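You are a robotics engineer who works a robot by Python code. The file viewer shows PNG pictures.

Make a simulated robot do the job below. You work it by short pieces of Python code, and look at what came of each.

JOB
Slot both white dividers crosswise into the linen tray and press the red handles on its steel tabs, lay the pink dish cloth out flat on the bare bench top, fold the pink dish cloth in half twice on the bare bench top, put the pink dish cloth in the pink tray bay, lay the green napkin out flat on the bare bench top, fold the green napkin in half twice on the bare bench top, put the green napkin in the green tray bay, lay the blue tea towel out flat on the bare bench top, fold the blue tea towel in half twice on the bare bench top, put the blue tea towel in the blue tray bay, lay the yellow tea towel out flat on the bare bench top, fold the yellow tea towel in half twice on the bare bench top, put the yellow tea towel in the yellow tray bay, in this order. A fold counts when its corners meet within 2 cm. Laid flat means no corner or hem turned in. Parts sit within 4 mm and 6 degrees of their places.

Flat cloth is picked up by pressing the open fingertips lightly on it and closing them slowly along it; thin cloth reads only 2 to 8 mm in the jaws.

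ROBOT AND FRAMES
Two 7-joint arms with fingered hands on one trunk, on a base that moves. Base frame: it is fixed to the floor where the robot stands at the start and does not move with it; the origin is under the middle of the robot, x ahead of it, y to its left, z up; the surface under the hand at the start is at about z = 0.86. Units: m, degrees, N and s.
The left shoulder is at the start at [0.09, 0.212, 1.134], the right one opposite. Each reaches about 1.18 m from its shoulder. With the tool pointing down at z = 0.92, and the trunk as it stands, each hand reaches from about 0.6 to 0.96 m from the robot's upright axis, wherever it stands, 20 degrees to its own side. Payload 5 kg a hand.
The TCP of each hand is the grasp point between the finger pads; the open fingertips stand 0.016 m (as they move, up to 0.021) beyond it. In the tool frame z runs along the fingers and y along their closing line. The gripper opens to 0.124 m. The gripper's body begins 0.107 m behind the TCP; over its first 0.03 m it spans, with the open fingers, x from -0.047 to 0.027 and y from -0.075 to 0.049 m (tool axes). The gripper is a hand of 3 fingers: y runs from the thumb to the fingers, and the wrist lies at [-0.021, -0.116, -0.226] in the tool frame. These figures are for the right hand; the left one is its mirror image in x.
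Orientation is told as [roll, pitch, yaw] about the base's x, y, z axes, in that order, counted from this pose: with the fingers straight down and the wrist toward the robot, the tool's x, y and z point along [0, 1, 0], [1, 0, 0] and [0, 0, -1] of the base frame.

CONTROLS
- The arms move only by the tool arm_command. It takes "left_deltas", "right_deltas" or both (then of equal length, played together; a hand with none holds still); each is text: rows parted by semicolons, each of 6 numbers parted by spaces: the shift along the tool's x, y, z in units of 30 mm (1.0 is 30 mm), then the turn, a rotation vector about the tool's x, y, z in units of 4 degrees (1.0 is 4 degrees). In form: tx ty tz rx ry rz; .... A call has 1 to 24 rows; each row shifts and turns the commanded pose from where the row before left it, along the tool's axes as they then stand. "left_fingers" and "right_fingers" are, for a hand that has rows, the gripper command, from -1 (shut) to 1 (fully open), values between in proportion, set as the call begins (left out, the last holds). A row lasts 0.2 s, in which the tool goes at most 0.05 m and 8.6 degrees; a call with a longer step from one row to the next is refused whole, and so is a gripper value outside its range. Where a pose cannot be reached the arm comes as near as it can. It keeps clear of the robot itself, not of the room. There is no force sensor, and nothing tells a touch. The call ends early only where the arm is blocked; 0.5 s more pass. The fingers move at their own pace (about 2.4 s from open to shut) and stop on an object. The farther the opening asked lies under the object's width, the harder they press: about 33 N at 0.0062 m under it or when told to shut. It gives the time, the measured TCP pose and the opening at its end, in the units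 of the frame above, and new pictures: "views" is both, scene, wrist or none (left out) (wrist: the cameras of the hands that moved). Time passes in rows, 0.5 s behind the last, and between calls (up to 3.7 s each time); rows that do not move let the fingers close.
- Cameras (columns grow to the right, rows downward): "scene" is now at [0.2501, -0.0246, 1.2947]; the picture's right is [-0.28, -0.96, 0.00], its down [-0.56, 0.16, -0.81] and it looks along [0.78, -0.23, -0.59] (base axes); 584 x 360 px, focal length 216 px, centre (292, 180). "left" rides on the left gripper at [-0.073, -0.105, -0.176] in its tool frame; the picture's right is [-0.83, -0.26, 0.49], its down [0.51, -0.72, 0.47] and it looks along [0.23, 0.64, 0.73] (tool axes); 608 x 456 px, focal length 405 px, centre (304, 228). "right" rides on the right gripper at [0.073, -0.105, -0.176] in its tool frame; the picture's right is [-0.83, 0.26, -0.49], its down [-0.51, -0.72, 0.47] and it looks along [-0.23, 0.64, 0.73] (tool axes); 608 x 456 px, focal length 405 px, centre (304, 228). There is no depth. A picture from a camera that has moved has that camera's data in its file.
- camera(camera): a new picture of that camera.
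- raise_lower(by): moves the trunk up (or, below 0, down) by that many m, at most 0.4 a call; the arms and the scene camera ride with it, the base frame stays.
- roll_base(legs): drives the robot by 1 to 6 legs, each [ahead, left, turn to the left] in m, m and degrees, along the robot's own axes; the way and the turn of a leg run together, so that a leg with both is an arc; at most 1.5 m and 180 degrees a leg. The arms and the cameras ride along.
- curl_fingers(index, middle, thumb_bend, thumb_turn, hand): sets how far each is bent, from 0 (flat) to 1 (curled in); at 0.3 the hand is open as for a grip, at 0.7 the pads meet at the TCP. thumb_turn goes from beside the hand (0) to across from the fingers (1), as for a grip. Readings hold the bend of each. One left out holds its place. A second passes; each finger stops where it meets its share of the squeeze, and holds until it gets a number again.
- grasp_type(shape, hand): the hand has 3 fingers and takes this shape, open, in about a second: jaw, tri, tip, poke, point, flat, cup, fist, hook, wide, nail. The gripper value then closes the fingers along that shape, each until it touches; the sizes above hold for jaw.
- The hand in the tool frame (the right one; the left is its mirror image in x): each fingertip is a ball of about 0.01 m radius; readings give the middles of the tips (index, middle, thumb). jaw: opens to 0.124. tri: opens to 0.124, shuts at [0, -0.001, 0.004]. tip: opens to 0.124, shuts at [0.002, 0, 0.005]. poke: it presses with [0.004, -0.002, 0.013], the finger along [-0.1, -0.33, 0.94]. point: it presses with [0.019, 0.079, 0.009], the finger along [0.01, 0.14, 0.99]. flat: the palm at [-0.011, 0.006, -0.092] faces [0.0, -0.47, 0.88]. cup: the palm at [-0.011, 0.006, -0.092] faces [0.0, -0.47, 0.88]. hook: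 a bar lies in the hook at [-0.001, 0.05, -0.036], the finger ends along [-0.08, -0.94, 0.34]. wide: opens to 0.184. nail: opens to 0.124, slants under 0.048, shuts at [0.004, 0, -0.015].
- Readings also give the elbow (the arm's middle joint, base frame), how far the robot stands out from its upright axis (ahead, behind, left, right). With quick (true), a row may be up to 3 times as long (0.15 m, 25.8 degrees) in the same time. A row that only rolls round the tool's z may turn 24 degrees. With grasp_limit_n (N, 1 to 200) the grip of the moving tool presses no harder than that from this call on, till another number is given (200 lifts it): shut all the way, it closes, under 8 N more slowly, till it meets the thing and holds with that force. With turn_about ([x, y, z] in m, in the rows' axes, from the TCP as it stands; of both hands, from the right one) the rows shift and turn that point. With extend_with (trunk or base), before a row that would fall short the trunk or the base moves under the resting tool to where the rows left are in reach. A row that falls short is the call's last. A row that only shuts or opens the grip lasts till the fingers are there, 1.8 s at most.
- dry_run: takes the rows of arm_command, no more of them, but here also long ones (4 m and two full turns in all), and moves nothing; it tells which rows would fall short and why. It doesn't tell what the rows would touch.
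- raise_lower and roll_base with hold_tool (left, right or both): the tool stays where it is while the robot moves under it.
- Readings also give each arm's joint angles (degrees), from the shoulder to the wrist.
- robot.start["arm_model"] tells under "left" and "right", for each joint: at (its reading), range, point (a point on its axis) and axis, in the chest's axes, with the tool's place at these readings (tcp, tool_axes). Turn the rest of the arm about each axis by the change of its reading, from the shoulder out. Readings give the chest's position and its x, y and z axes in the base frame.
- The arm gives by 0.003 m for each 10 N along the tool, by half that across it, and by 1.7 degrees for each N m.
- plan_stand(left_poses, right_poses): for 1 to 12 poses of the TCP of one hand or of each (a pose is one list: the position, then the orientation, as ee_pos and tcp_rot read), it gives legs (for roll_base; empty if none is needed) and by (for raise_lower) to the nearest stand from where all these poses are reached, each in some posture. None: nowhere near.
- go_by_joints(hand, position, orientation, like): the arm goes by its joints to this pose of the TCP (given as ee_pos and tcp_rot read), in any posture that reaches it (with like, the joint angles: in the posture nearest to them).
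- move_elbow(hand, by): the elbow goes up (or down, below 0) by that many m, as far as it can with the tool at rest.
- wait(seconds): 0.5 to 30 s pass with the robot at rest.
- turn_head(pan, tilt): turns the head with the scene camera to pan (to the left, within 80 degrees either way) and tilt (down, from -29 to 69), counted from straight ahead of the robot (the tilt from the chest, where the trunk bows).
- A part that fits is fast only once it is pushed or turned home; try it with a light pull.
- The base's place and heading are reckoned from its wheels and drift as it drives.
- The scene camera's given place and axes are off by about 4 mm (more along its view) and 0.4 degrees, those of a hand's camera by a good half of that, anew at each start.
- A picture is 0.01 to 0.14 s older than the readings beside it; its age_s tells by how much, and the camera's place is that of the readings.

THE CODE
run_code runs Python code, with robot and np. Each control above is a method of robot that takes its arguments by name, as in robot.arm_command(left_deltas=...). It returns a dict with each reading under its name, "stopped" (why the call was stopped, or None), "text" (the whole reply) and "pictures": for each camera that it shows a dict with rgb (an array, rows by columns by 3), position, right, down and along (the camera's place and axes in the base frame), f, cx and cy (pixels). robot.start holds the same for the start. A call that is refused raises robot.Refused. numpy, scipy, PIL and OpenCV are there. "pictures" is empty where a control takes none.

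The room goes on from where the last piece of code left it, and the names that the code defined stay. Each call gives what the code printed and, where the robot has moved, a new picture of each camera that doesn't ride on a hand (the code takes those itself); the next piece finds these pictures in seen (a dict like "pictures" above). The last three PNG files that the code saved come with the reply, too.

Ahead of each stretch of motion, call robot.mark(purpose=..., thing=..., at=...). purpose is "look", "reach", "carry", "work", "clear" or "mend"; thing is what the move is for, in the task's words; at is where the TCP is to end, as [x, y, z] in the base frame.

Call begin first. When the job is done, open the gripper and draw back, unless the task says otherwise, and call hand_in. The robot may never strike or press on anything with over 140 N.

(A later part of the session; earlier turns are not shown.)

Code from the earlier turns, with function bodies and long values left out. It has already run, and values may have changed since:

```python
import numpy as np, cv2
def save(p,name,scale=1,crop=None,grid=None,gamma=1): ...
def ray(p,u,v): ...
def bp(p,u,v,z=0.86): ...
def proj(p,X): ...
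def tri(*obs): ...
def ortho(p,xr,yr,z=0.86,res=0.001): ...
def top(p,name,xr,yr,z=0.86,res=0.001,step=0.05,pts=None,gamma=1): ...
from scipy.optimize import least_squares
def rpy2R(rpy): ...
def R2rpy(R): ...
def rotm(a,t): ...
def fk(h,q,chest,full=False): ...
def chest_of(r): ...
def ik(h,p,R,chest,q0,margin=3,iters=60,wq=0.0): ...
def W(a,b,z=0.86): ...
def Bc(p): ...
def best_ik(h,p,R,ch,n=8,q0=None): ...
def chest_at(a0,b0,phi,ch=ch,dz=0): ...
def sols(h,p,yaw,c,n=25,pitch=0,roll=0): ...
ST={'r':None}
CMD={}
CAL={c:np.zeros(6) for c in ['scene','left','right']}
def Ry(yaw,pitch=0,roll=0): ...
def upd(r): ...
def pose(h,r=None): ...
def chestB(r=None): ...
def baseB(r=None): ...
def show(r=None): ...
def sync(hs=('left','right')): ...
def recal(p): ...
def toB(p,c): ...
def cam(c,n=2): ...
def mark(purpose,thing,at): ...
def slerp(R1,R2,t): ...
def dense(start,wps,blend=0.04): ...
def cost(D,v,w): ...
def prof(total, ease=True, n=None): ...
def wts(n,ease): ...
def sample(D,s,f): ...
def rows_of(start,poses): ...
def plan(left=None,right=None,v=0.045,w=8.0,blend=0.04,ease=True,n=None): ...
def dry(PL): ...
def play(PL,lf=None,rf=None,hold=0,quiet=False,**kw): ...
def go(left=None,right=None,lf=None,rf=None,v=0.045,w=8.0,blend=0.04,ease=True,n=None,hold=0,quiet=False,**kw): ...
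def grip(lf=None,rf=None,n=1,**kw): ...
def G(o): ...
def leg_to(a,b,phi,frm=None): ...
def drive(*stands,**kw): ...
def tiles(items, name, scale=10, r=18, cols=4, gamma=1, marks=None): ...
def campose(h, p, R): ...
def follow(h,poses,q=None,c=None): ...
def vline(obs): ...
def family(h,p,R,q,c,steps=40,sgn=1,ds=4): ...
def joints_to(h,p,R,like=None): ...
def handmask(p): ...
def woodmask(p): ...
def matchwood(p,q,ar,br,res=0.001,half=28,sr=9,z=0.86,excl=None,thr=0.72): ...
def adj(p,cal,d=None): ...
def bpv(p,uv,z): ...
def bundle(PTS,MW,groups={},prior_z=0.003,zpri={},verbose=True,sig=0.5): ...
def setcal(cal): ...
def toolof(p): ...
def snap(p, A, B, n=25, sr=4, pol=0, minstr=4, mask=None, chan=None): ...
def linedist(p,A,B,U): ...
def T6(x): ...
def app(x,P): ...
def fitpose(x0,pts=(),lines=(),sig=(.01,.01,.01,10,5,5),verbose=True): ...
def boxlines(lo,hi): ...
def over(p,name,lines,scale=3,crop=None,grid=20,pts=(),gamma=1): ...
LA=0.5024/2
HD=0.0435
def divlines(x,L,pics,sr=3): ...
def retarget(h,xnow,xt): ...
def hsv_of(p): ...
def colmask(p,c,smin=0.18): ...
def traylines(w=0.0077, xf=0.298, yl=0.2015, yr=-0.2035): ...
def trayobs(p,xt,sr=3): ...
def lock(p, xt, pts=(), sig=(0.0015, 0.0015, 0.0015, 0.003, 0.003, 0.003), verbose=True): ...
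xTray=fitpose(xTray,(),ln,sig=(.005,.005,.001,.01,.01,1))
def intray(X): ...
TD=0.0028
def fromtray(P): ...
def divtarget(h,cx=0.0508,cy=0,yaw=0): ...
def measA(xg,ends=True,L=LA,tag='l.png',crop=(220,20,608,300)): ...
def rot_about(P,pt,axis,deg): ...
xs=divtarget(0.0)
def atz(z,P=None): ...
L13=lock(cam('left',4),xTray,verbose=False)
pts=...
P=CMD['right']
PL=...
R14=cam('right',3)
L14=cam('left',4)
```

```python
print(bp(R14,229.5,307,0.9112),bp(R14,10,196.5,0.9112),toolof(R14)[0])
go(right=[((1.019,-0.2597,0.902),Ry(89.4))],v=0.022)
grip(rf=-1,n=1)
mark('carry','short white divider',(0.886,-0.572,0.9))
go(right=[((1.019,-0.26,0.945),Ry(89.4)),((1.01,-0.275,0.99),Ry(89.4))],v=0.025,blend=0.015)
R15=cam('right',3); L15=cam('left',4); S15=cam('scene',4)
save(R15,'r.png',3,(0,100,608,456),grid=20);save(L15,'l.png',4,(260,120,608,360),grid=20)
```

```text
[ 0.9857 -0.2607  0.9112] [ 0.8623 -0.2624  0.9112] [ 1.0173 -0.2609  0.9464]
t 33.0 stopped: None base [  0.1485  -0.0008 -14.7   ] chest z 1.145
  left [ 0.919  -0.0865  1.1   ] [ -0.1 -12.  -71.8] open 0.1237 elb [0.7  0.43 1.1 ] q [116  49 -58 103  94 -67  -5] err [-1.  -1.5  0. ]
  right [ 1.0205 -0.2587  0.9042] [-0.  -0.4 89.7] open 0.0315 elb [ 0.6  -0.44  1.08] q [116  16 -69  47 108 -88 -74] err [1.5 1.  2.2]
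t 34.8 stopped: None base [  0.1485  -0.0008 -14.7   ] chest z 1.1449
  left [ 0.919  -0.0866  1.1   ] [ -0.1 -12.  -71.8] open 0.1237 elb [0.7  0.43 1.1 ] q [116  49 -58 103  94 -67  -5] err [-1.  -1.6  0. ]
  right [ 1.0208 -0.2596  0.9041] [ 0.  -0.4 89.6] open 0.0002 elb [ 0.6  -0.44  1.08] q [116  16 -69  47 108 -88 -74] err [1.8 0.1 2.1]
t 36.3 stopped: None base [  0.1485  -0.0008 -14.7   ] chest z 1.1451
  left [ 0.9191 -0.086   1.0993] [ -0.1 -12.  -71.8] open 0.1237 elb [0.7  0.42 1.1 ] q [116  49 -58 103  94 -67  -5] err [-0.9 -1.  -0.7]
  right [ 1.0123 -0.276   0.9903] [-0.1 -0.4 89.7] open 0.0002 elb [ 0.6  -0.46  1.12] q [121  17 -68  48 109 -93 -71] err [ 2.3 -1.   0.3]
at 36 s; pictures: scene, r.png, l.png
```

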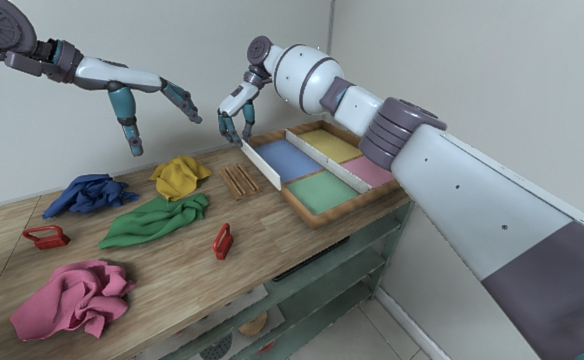

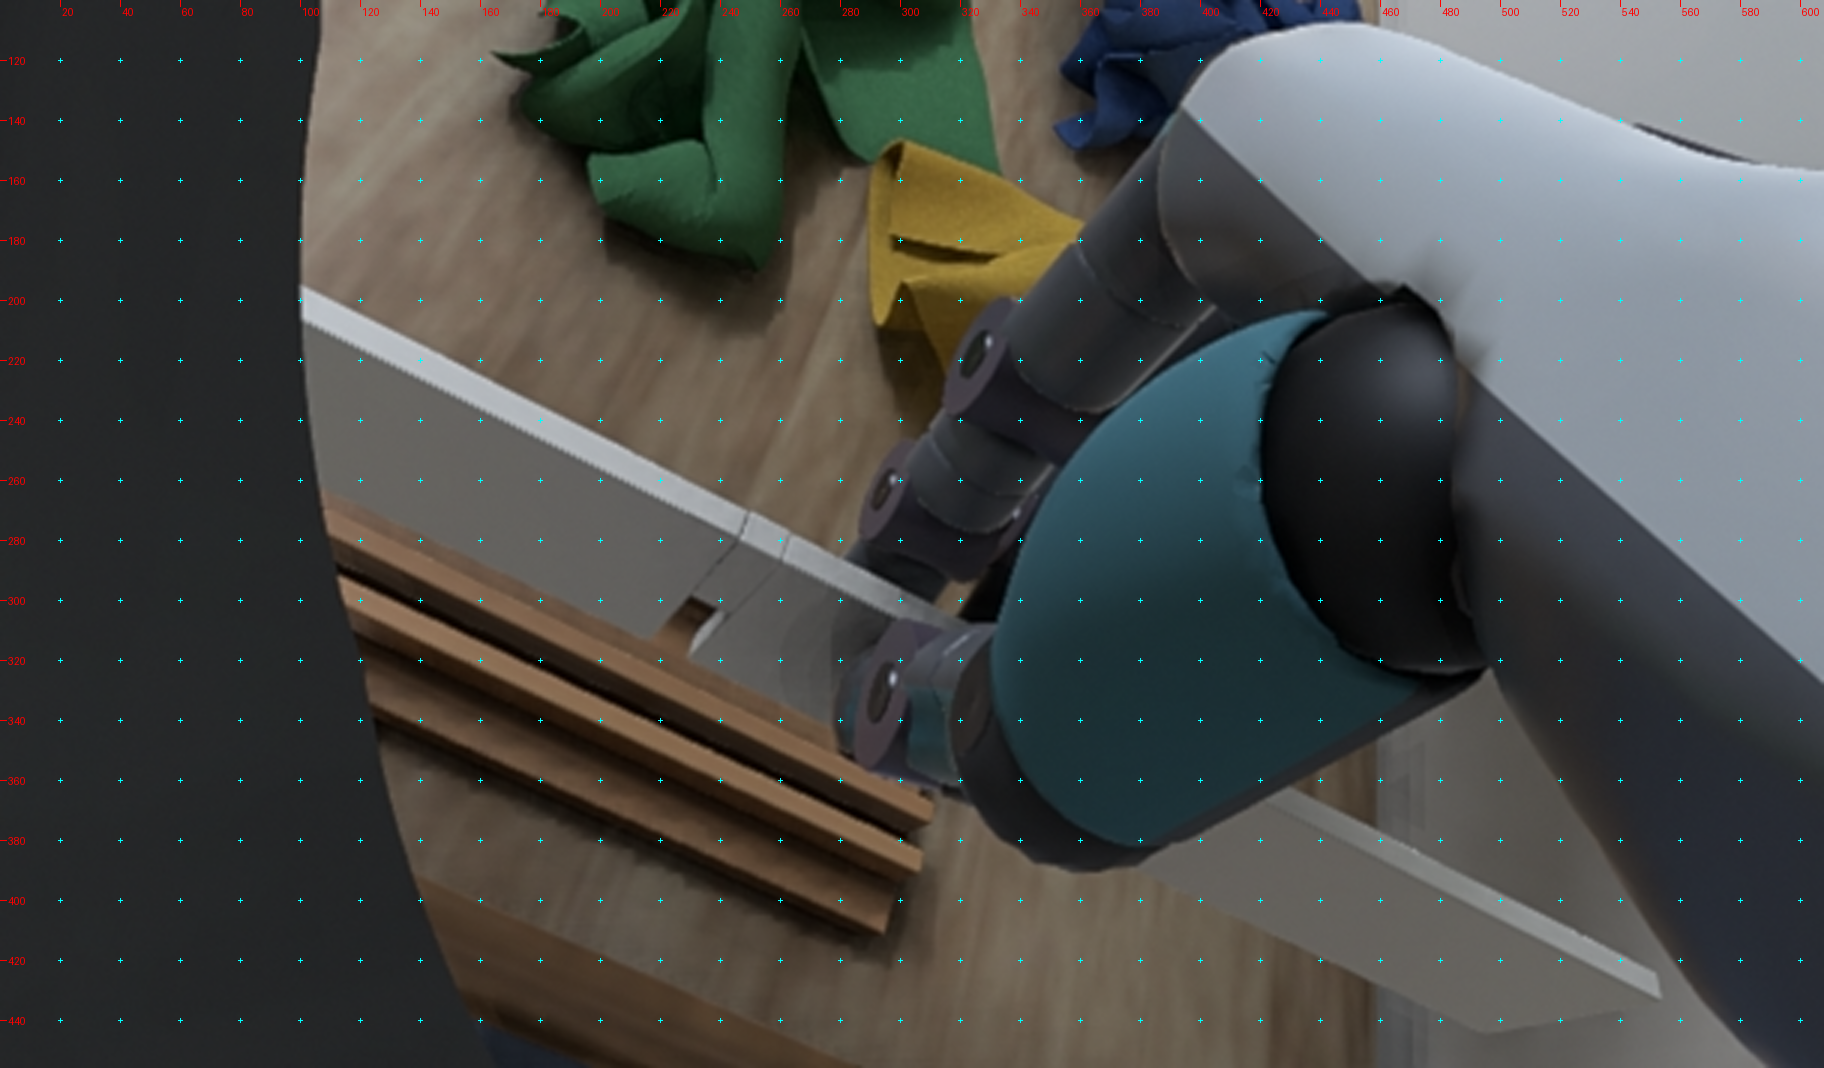

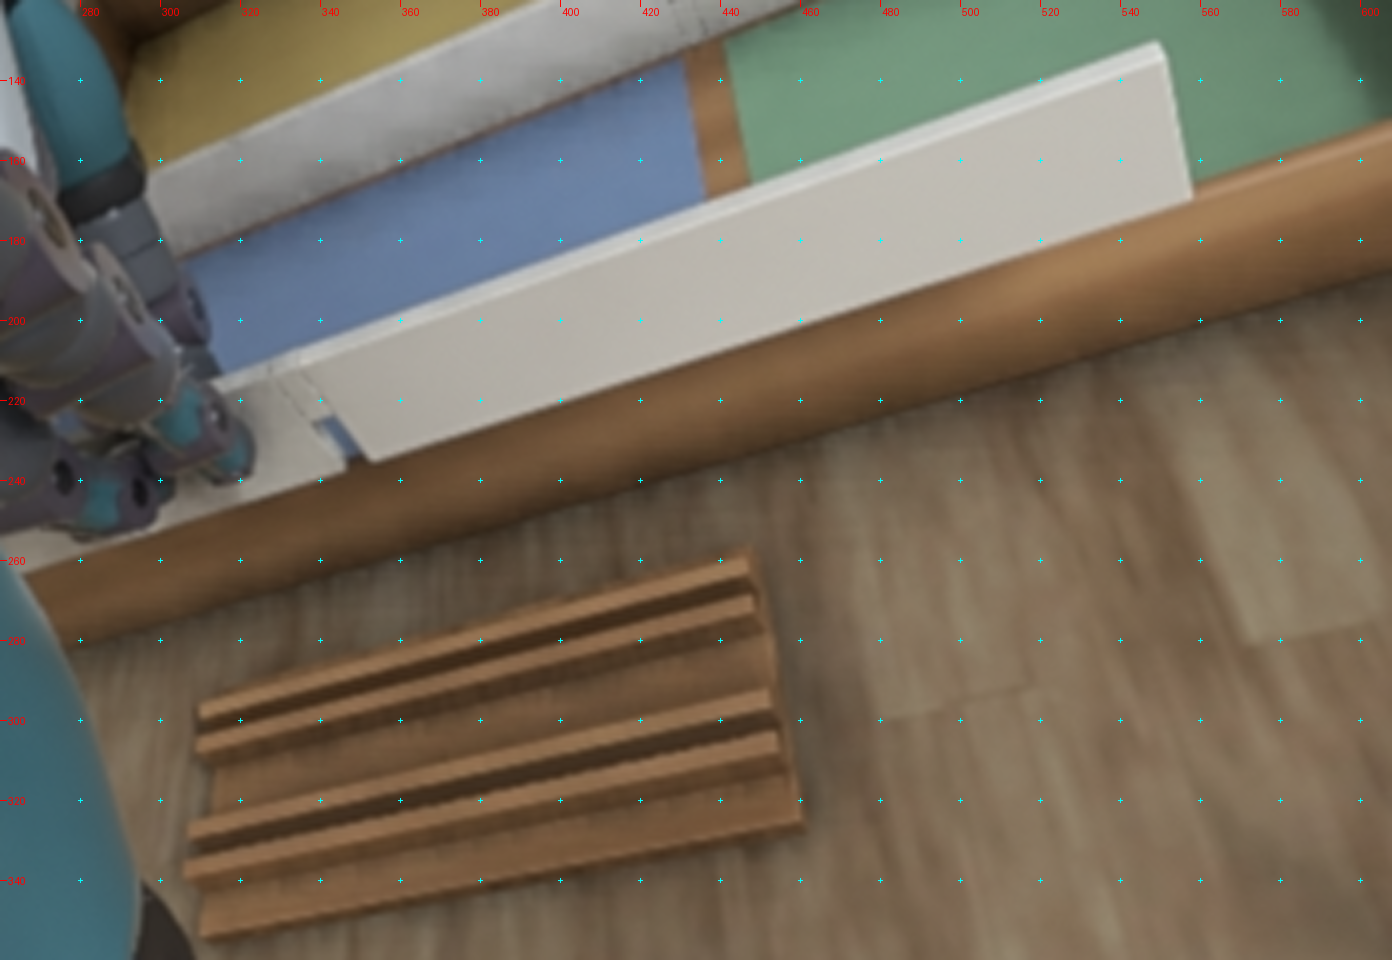

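```python
LB=0.2056; NB=0.0038
ptsB=[(R15,(-NB,TD,0),250,270),(R15,(NB,TD,0),263,278.3),(R15,(-NB,-TD,0),247,278.5),(R15,(NB,-TD,0),260.5,287),(R15,(LB,-TD,0),554,433),(R15,(LB,-TD,-HD),496,444.3),(R15,(NB,-TD,-HD),229.7,318.5),
 (L15,(-LB,-TD,0),549.7,130),(L15,(-LB,TD,0),551.7,134.3),(L15,(-LB,TD,-HD),558.3,169.7),(L15,(-NB,TD,-HD),353,235.3),(L15,(NB,TD,-HD),346.7,237)]
xB=fitpose([0.976,-0.275,0.999,0,0,0],ptsB)
ln=divlines(xB,LB,[R15,L15],sr=2); xB=fitpose(xB,ptsB,ln)
def divtargetB(h,cx=0,cy=0,yaw=0): return np.r_[fromtray((cx,cy,h+HD)),0,0,xTray[5]-90+yaw]
xt=divtargetB(0.058); tg=retarget('right',xB,xt); print(tg[0],R2rpy(tg[1]))
mid=(np.array([0.94,-0.46,1.0]),slerp(CMD['right'][1],tg[1],0.45))
PL=plan(right=[mid,(tg[0]+[0,0,0.025],tg[1]),tg],v=0.03,w=6,blend=0.04)
print(len(PL['right']),dry(PL)['text'][:200])
for (q,e,el),P in list(zip(follow('right',PL['right']),PL['right']))[::2]:
    D=P[1]@CMD['right'][1].T; ends=[D@(app(xB,(s*LB,0,-HD))-CMD['right'][0])+P[0] for s in (-1,1)]
    print(np.round(q),round(e,4),np.round(el,2),np.round(ends,3).tolist())
```

```text
pose [ 0.9768 -0.2779  1.     -2.7494 -1.251   1.3833] sd [0.0002 0.0002 0.0002 0.4278 0.0964 0.0765]
 pts [[-0.3, -0.3], [0.3, -1.7], [-0.8, 0.3], [-0.4, -1.3], [0.5, 0.3], [-0.6, -0.1], [-1.5, 0.4], [-1.2, 0.0], [-1.0, -0.2], [-0.7, 0.3], [-1.4, 0.3], [-1.3, 0.6]]
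 lines []
pose [ 0.9769 -0.2777  0.9993 -3.113  -1.3001  1.4269] sd [0.0002 0.0001 0.0001 0.1246 0.0549 0.0421]
 pts [[-0.5, 0.2], [0.0, -1.2], [-1.0, 0.8], [-0.6, -0.8], [-0.1, 0.0], [-1.0, 0.1], [-1.7, 1.1], [-1.2, 0.9], [-1.0, 0.7], [-0.9, 0.8], [-1.2, 0.7], [-1.1, 0.9]]
 lines [('r', 14, 0.11, 0.13), ('r', 13, -0.03, 0.12), ('r', 9, 0.05, 0.23), ('l', 33, -0.43, 0.11), ('l', 33, 0.32, 0.06), ('l', 34, -0.09, 0.08)]
[ 0.8886 -0.5711  0.9578] [ 1.4094 -3.065  -1.8168]
18 every row is in reach
right fingertips at the last pose, as now bent (base frame): [[0.721, -0.775, 0.952], [0.716, -0.8, 0.954], [0.7, -0.778, 0.954]]
[120.  20. -68.  52. 109. -91. -67.] 0.0 [ 0.59 -0.48  1.12] [[0.767, -0.286, 0.952], [1.178, -0.298, 0.961]]
[119.  28. -67.  61. 108. -86. -58.] 0.0 [ 0.55 -0.53  1.11] [[0.753, -0.29, 0.954], [1.155, -0.379, 0.964]]
[118.  36. -67.  68. 106. -81. -48.] 0.0 [ 0.51 -0.58  1.1 ] [[0.748, -0.296, 0.957], [1.124, -0.462, 0.967]]
[117.  42. -67.  73. 103. -76. -39.] 0.0 [ 0.47 -0.61  1.1 ] [[0.752, -0.304, 0.959], [1.088, -0.541, 0.969]]
[117.  48. -67.  78. 100. -71. -28.] 0.0 [ 0.43 -0.64  1.1 ] [[0.768, -0.303, 0.958], [1.051, -0.601, 0.968]]
[116.  52. -68.  83.  94. -67. -16.] 0.0 [ 0.4  -0.65  1.11] [[0.792, -0.301, 0.956], [1.011, -0.648, 0.963]]
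[116.  56. -70.  87.  88. -64.  -4.] 0.0 [ 0.37 -0.67  1.11] [[0.822, -0.304, 0.953], [0.969, -0.688, 0.959]]
[117.  59. -71.  91.  81. -63.  10.] 0.0 [ 0.35 -0.68  1.11] [[0.856, -0.316, 0.95], [0.924, -0.721, 0.953]]
[116.  61. -72.  93.  74. -62.  21.] 0.0 [ 0.33 -0.68  1.11] [[0.885, -0.333, 0.934], [0.887, -0.744, 0.934]]
at 36 s; pictures: scene
```

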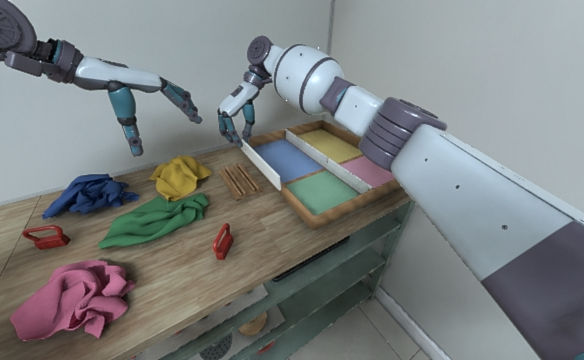

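```python
play(PL)
R16=cam('right',3); L16=cam('left',4); S16=cam('scene',6)
for p in (R16,L16,S16): lock(p,xTray)
BXB=boxlines((-LB,-TD,-HD),(LB,TD,0))
over(R16,'r.png',[app(xt,l) for l in BXB],3,(0,50,608,456));over(L16,'l.png',[app(xt,l) for l in BXB],5,(330,0,530,240));over(S16,'s.png',[app(xt,l) for l in BXB],10,(260,110,390,200))
```

```text
t 40.5 stopped: None base [  0.1485  -0.0008 -14.7   ] chest z 1.1472
  left [ 0.9189 -0.0861  1.0993] [ -0.1 -12.  -71.8] open 0.1237 elb [0.7  0.43 1.1 ] q [115  49 -58 103  94 -67  -5] err [-1.1 -1.1 -0.7]
  right [ 0.8896 -0.5725  0.9589] [ 1.6 -3.1 -1.3] open 0.0002 elb [ 0.34 -0.68  1.1 ] q [114  60 -72  93  74 -62  20] err [ 1.  -1.4  1.1]
lock right 43 [-0.3  1.2  4.3] [-0.05 -0.05 -0.09] [(19, 0.01), (16, 0.19), (7, 0.02), (14, -0.1), (5, 0.01)] []
lock left 44 [ 0.3 -0.1 -0.1] [-0.03 -0.08 -0.14] [(8, 0.06), (3, 0.4), (20, -0.02), (14, -0.09)] []
lock scene 45 [ 0.  0. -0.] [ 0.   -0.   -0.01] [(16, -0.01)] []
at 40 s; pictures: scene, r.png, l.png, s.png
```

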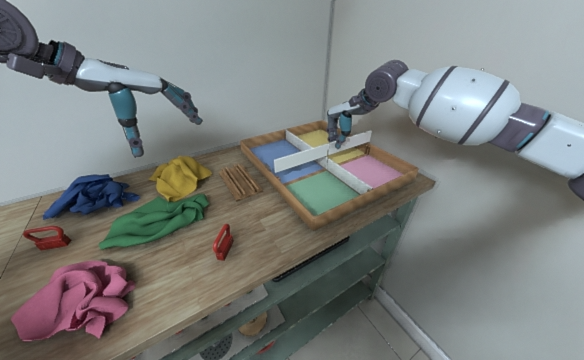

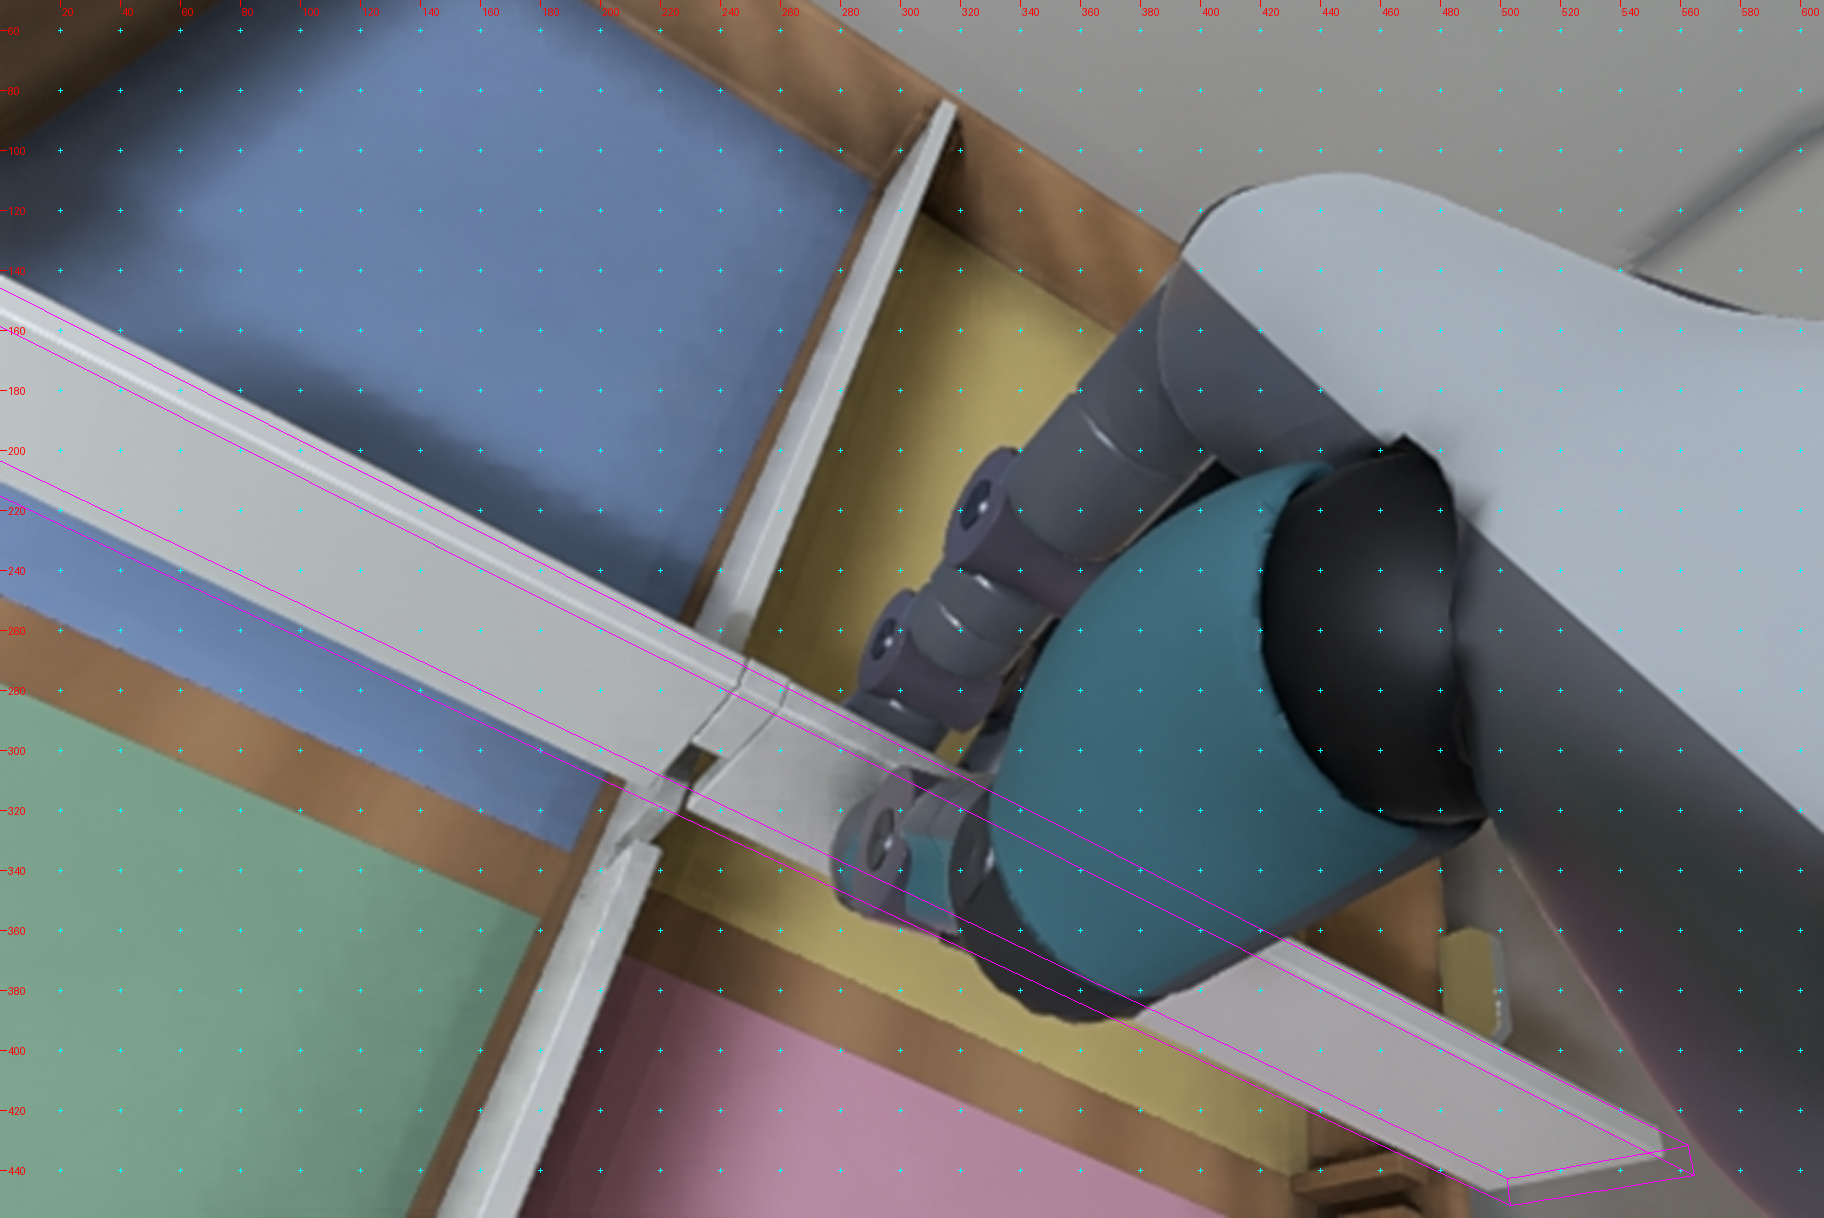

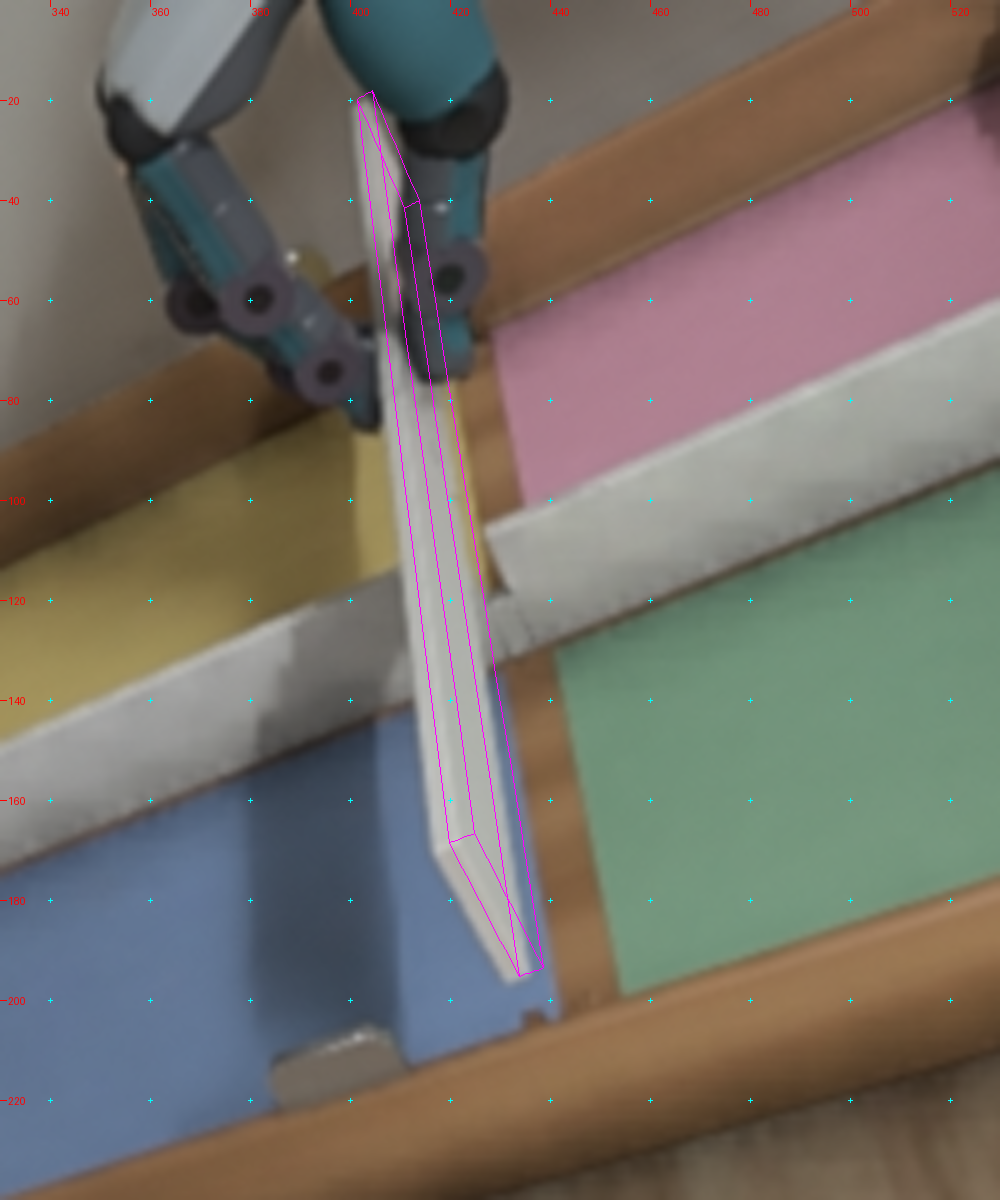

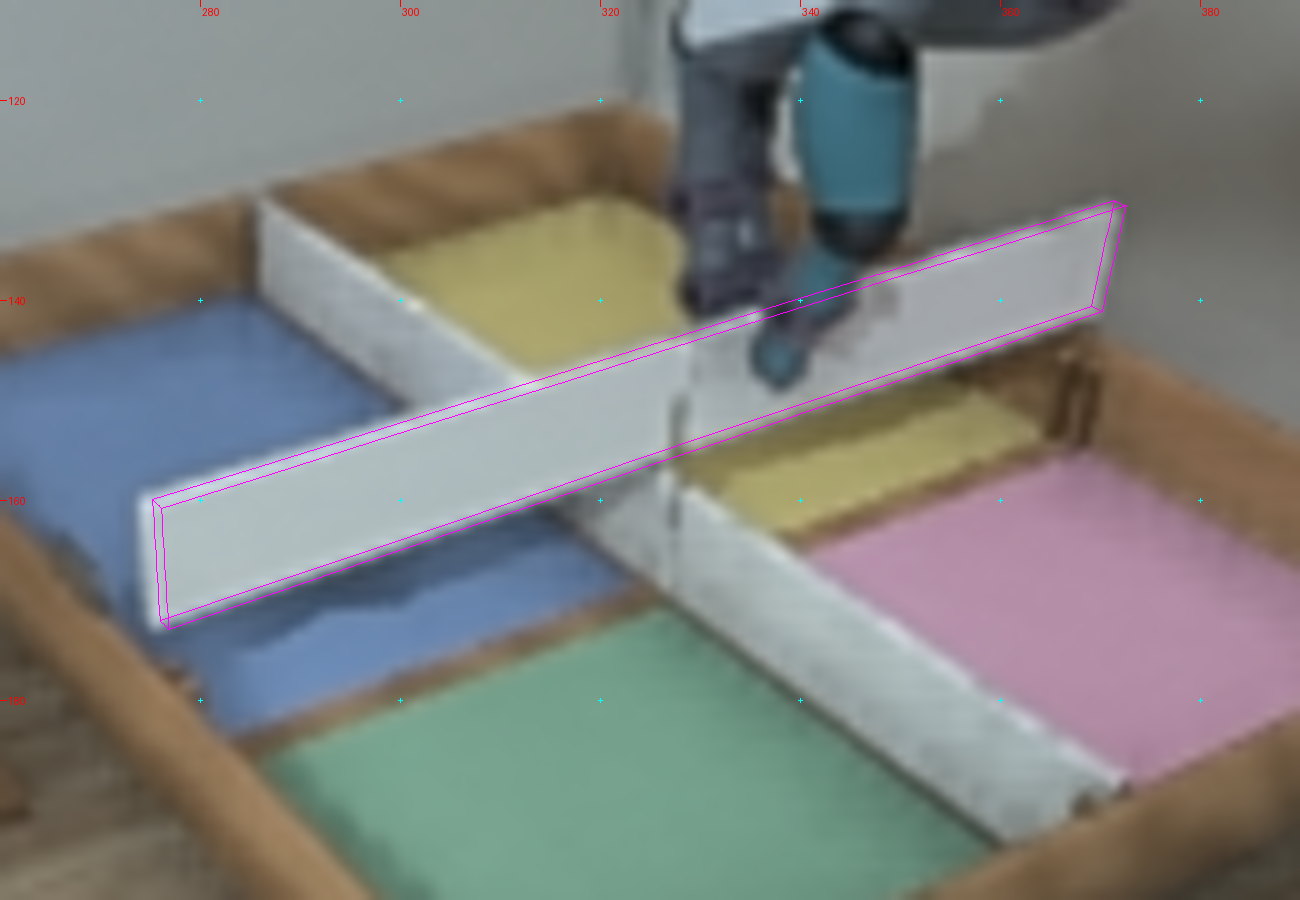

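```python
def lock(p,xt,pts=(),sig=(.001,.001,.001,.0025,.0025,.0025),verbose=True):
    recal(p)
    for it in range(2):
        ob=trayobs(p,xt,3 if p['cam']!='scene' else 2)
        def sh(A,B,dw):
            n=np.array([0,np.sign(A[1]),0]) if abs(A[1]-B[1])<1e-6 else np.array([np.sign(A[0]),0,0]); return A+n*dw,B+n*dw
        def f(d):
            q=adj(p,CAL,d[:6]); r=[d[:6]/np.array(sig),[d[6]/0.0004]]
            for A,B,U in ob:
                A,B=sh(A,B,d[6]); r.append(linedist(q,app(xt,A),app(xt,B),U)/0.3/np.sqrt(max(1,len(U)/6)))
            for P,u,v in pts: r.append((proj(q,app(xt,P))-[u,v])/0.5)
            return np.concatenate(r)
        s=least_squares(f,np.zeros(7),loss='soft_l1',x_scale=0.001); p.update(adj(p,CAL,s.x[:6]))
    if verbose: print('lock',p['cam'],p['id'],np.round(s.x[:3]*1000,1),np.round(np.degrees(s.x[3:6]),2),round(s.x[6]*1000,2),[len(U) for A,B,U in ob],[np.round(proj(p,app(xt,P))-[u,v],1).tolist() for P,u,v in pts])
    return p
for p in (R16,L16,S16): lock(p,xTray)
def endlines(x,L,pics,sr):
    ln=[]
    for s in (-1,1):
        for p in pics:
            loc=T6(x)[0].T@(p['position']-x[:3]); side=np.sign(loc[1])
            y=-side*TD if s*loc[0]>L else side*TD
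            A,B=np.array([s*L,y,-0.006]),np.array([s*L,y,-HD+0.006])
            if (app(x,A)-p['position'])@p['along']<0.05: continue
            uA,uB,uC=proj(p,app(x,[A,B,(A+B)/2-[s*0.01,0,0]])); t=uB-uA; pol=np.sign((uC-uA)@np.array([t[1],-t[0]]))
            ln.append((p,A,B,snap(p,app(x,A),app(x,B),n=8,sr=sr if p['cam']!='scene' else 1.5,pol=pol,minstr=8,mask=handmask(p))))
    return ln
ptsB=[(R16,(-NB,TD,0),250.3,269.3),(R16,(NB,TD,0),263,276.3),(R16,(-NB,-TD,0),247,277),(R16,(NB,-TD,0),260.7,284.5),(R16,(LB,-TD,0),554.3,435.7),(R16,(LB,-TD,-HD),495,446.7),(R16,(NB,-TD,-HD),228.3,319),
(L16,(-LB,TD,0),416.7,170.5),(L16,(-LB,TD,-HD),431.5,197),(L16,(-LB,-TD,-HD),436.5,195),(L16,(LB,0,0),402.7,19.3)]
x5=fitpose(xt,ptsB,sig=(.01,.01,.002,3,3,3))
ln=divlines(x5,LB,[R16,L16,S16],sr=2)+endlines(x5,LB,[S16],2); x5=fitpose(x5,ptsB,ln,sig=(.01,.01,.002,3,3,3))
print([np.round(intray(app(x5,(s*LB,0,-HD))),4) for s in(-1,0,1)])
for n,uv in (('A notch near',(217,332)),): print(intray(bp(R16,*uv,xTray[2]+HD)))
tiles([(R16,218,318),(L16,428,112),(L16,436,200),(R16,455,440),(L14,428,112),(L14,420,62),(L14,438,204),(R16,495,380)],'t.png',scale=10,r=22,cols=4)
```

```text
lock right 43 [0.8 0.3 0.1] [ 0.01 -0.05 -0.04] 0.19 [19, 16, 8, 15, 5] []
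lock left 44 [ 0.2 -0.  -0.1] [-0.03 -0.07 -0.19] -0.08 [9, 6, 20, 15] []
lock scene 45 [ 0.  0. -0.] [ 0.   -0.   -0.01] -0.0 [16] []
pose [  0.8887  -0.5356   0.9684  -0.9434   0.2805 -89.9982] sd [0.0003 0.0002 0.0003 0.3845 0.0767 0.0644]
 pts [[-0.2, -0.2], [0.6, -0.2], [-0.4, 1.0], [-0.3, 0.6], [0.1, -0.5], [0.3, 0.2], [-0.1, 0.1], [-0.3, -0.3], [-0.2, -0.2], [-0.4, 0.1], [-0.5, 1.0]]
 lines []
pose [  0.8884  -0.5357   0.9677  -0.3522   0.1585 -90.0337] sd [0.0001 0.0002 0.0002 0.1248 0.0634 0.0384]
 pts [[-0.7, 0.9], [0.1, 0.9], [-0.9, 2.2], [-0.8, 1.7], [-0.0, 0.3], [0.2, 0.3], [-0.0, 0.4], [0.2, 0.3], [-0.2, 0.4], [-0.3, 0.8], [-0.2, 1.0]]
 lines [('r', 20, -0.21, 0.18), ('r', 14, 0.49, 0.09), ('r', 21, 0.05, 0.08), ('l', 60, -0.54, 0.19), ('l', 36, 0.28, 0.5), ('l', 27, -0.11, 0.51), ('s', 55, 0.02, 0.19), ('s', 60, 0.23, 0.11), ('s', 8, 0.21, 0.04), ('s', 8, -0.2, 0.05)]
[array([0.003 , 0.2082, 0.0585]), array([0.0022, 0.0026, 0.058 ]), array([ 0.0013, -0.203 ,  0.0574])]
[-0.0033 -0.0005  0.0435]
at 40 s; pictures: t.png
```

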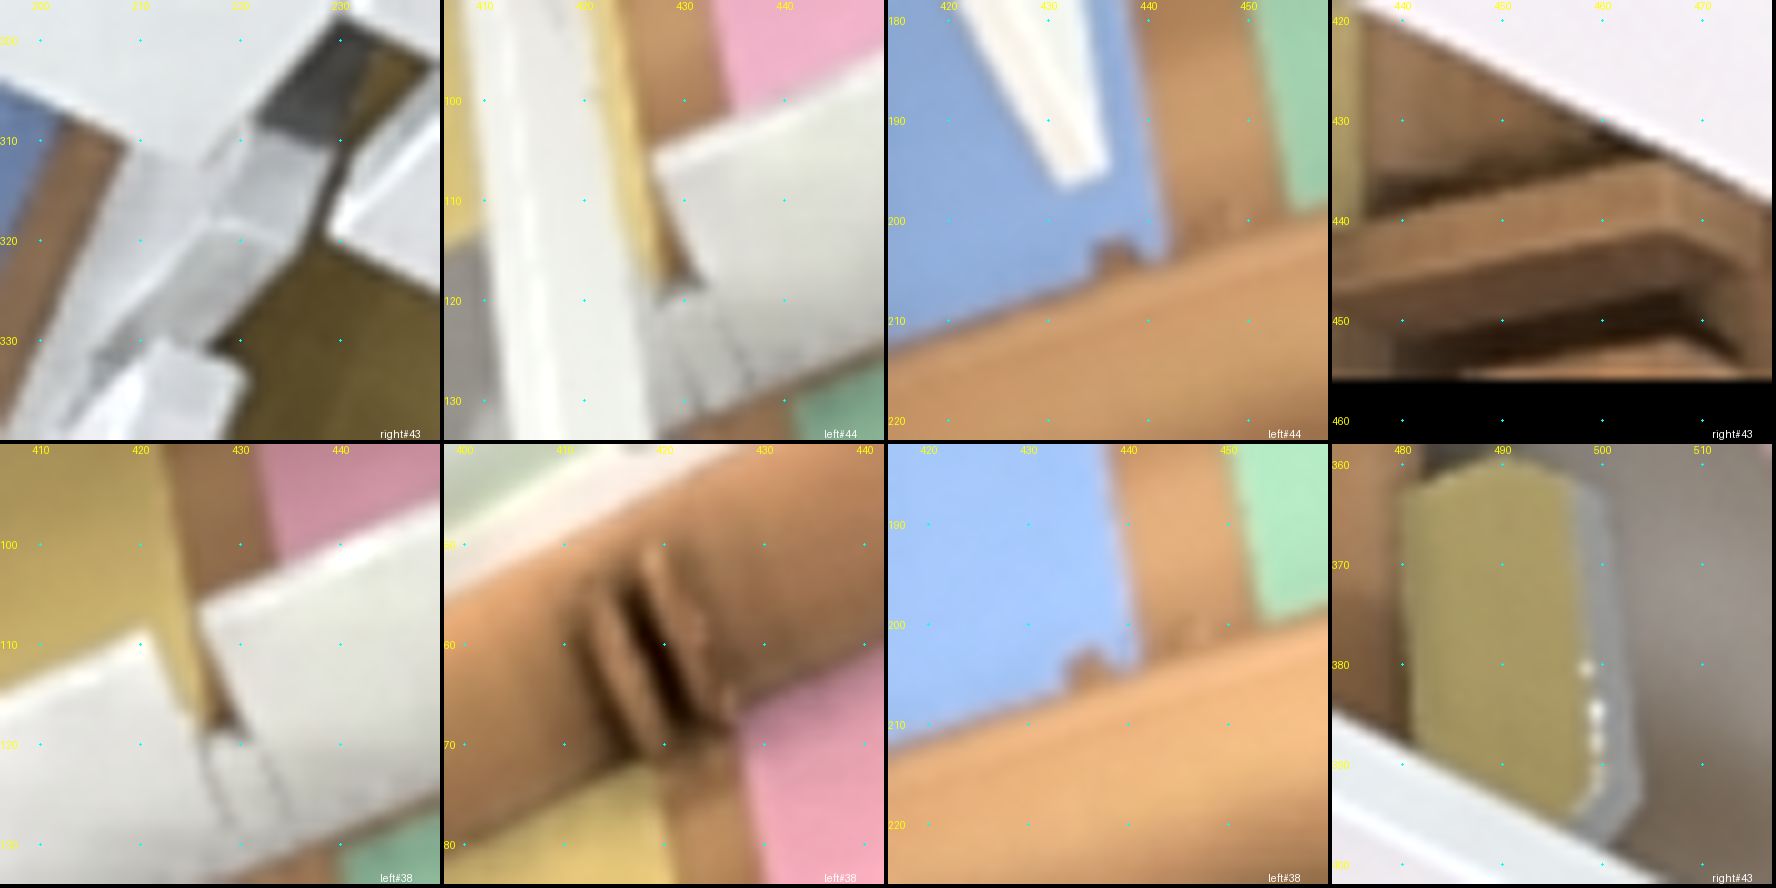

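```python
for p,uvs in ((R16,[(212,329.7),(220.5,333.5),(221.3,308.5),(229.5,311.3)]),(lock(L14,xTray),[(426,106.5),(421,109)])):
    print([np.round(intray(bp(p,*uv,xTray[2]+HD)),4) for uv in uvs])
print([np.round(intray(bp(L14,*uv,xTray[2]+0.037)),4) for uv in [(436,204),(446,200),(413.3,54),(418.8,51.5)]],intray(bp(R16,466,438,xTray[2]+0.037)))
xt=divtargetB(0.0475,cx=0.0003,cy=-0.0003)
go(right=[retarget('right',x5,xt)],n=2,hold=1)
def measB(xg,verbose=True):
    ps=[lock(cam(c,n),xTray,verbose=False) for c,n in (('right',3),('left',4),('scene',6))]
    x=np.array(xg,float)
    for sr in (4,2):
        ln=divlines(x,LB,ps,sr=sr)+endlines(x,LB,[ps[0],ps[2]],sr)
        # left end's bottom and top edges in the left camera
        for z in (0,-HD):
            A,B=np.array([-LB,-TD*.5,z]),np.array([-LB,TD*.5,z])
            if z<0:
                uA,uB,uC=proj(ps[1],app(x,[A,B,(-LB,0,-HD/2)])); t=uB-uA; pol=np.sign((uC-uA)@np.array([t[1],-t[0]]))
                ln.append((ps[1],A,B,snap(ps[1],app(x,A),app(x,B),n=3,sr=sr,pol=pol,minstr=8)))
        x=fitpose(xg,(),ln,sig=(.004,.004,.0015,2,1,2),verbose=sr==2 and verbose)
    print('left end, notch, right end (tray):',[np.round(intray(app(x,(s*LB,0,-HD))),4) for s in(-1,0,1)])
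    over(ps[0],'r.png',[app(x,l) for l in BXB]+[app(x,[(s*NB,-TD,0),(s*NB,-TD,-HD)]) for s in(-1,1)],4,(140,220,580,456))
    over(ps[1],'l.png',[app(x,l) for l in BXB],5,(370,0,490,240))
    return x,ps
x6,ps=measB(xt)
```

```text
lock left 38 [ 0.1 -0.  -0. ] [-0.02 -0.03 -0.04] 0.06 [20, 11, 20, 15] []
[array([-0.0033,  0.0027,  0.0435]), array([-0.0033, -0.0028,  0.0435]), array([0.0114, 0.0024, 0.0435]), array([ 0.012 , -0.0029,  0.0435])]
[array([-0.0032, -0.0019,  0.0435]), array([ 0.0046, -0.0012,  0.0435])]
[array([0.0059, 0.1985, 0.037 ]), array([-0.0061,  0.1973,  0.037 ]), array([ 0.0045, -0.2   ,  0.037 ]), array([-0.0058, -0.1988,  0.037 ])] [ 0.0056 -0.1981  0.037 ]
t 41.3 stopped: None base [  0.1485  -0.0008 -14.7   ] chest z 1.1472
  left [ 0.9188 -0.0864  1.0994] [ -0.1 -12.  -71.8] open 0.1237 elb [0.7  0.43 1.1 ] q [115  49 -58 103  94 -67  -5] err [-1.2 -1.4 -0.6]
  right [ 0.8886 -0.5765  0.9489] [ 1.3 -3.4 -1.4] open 0.0002 elb [ 0.33 -0.68  1.1 ] q [113  61 -72  93  74 -60  20] err [ 1.9 -2.6  1.4]
pose [  0.886   -0.5402   0.9565   0.1107  -0.5698 -90.724 ] sd [0.0002 0.0004 0.0003 0.1303 0.126  0.0672]
 pts []
 lines [('r', 19, -0.4, 0.2), ('r', 20, 0.36, 0.08), ('r', 22, 0.05, 0.14), ('l', 60, -0.56, 0.21), ('l', 37, 0.23, 0.59), ('l', 43, -0.01, 0.45), ('s', 55, -0.03, 0.18), ('s', 60, 0.24, 0.15), ('s', 8, 0.22, 0.09), ('s', 8, -0.14, 0.04), ('l', 3, 0.13, 0.13)]
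left end, notch, right end (tray): [array([0.0034, 0.2031, 0.0447]), array([ 0.    , -0.0025,  0.0468]), array([-0.0034, -0.2081,  0.0488])]
at 41 s; pictures: scene, r.png, l.png
```

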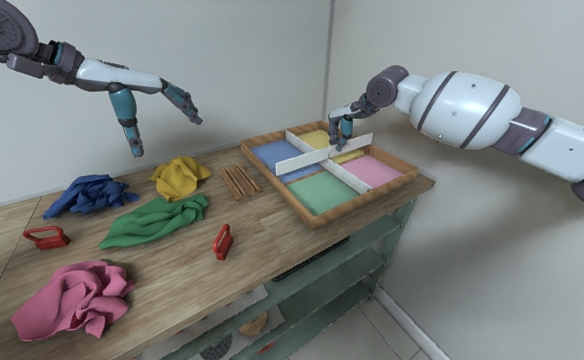

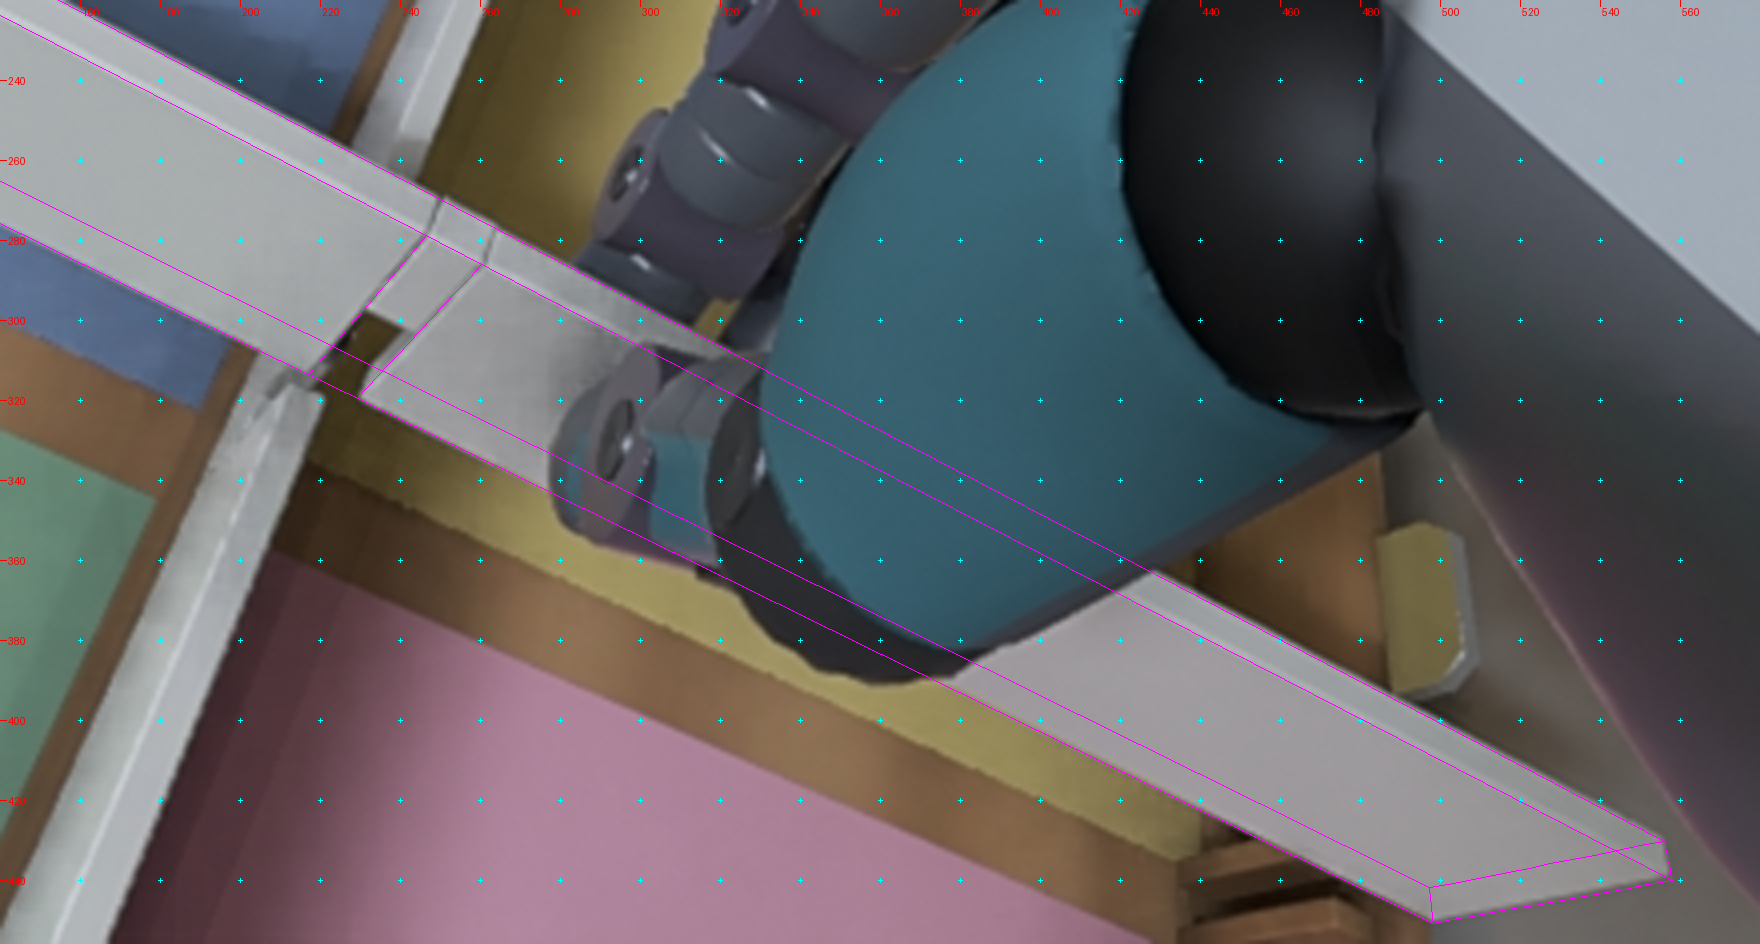

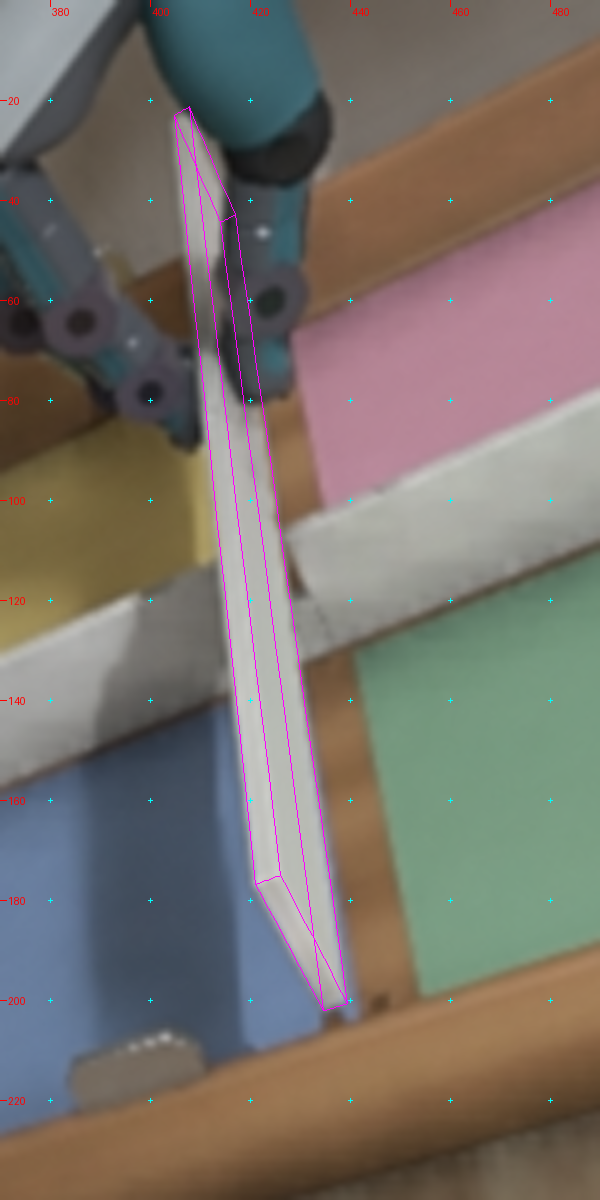

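```python
xt=divtargetB(0.0470,cx=0.0004,cy=-0.0004)
xn=x6.copy(); xn[3]=0; xn[4]=-0.3
go(right=[retarget('right',xn,xt)],n=2,hold=1)
print(ST['r']['right_fingertips'])
x7,ps=measB(xt)
```

```text
t 42.0 stopped: None base [  0.1485  -0.0008 -14.7   ] chest z 1.1472
  left [ 0.9187 -0.0862  1.0995] [ -0.1 -12.  -71.8] open 0.1237 elb [0.7  0.43 1.1 ] q [115  49 -58 103  94 -67  -5] err [-1.3 -1.2 -0.5]
  right [ 0.8898 -0.5723  0.9481] [ 1.8 -3.5 -0.7] open 0.0002 elb [ 0.33 -0.68  1.1 ] q [113  61 -72  93  74 -60  19] err [ 2.1 -0.1  0.6]
[[0.0079, 0.0081, 0.0059], [-0.0166, 0.0092, 0.0041], [-0.0002, -0.0128, 0.0031]]
pose [  0.8869  -0.5369   0.9576  -0.0149  -0.1219 -89.9717] sd [0.0002 0.0004 0.0003 0.1281 0.1215 0.0649]
 pts []
 lines [('r', 20, -0.4, 0.2), ('r', 20, 0.4, 0.1), ('r', 21, -0.03, 0.09), ('l', 60, -0.58, 0.18), ('l', 44, 0.27, 0.6), ('l', 43, 0.1, 0.49), ('s', 56, 0.05, 0.18), ('s', 60, 0.31, 0.11), ('s', 8, 0.24, 0.08), ('s', 8, -0.09, 0.04), ('l', 3, 0.14, 0.03)]
left end, notch, right end (tray): [array([0.0015, 0.2068, 0.0474]), array([0.0009, 0.0012, 0.0478]), array([ 0.0002, -0.2044,  0.0483])]
at 42 s; pictures: scene, r.png, l.png
```

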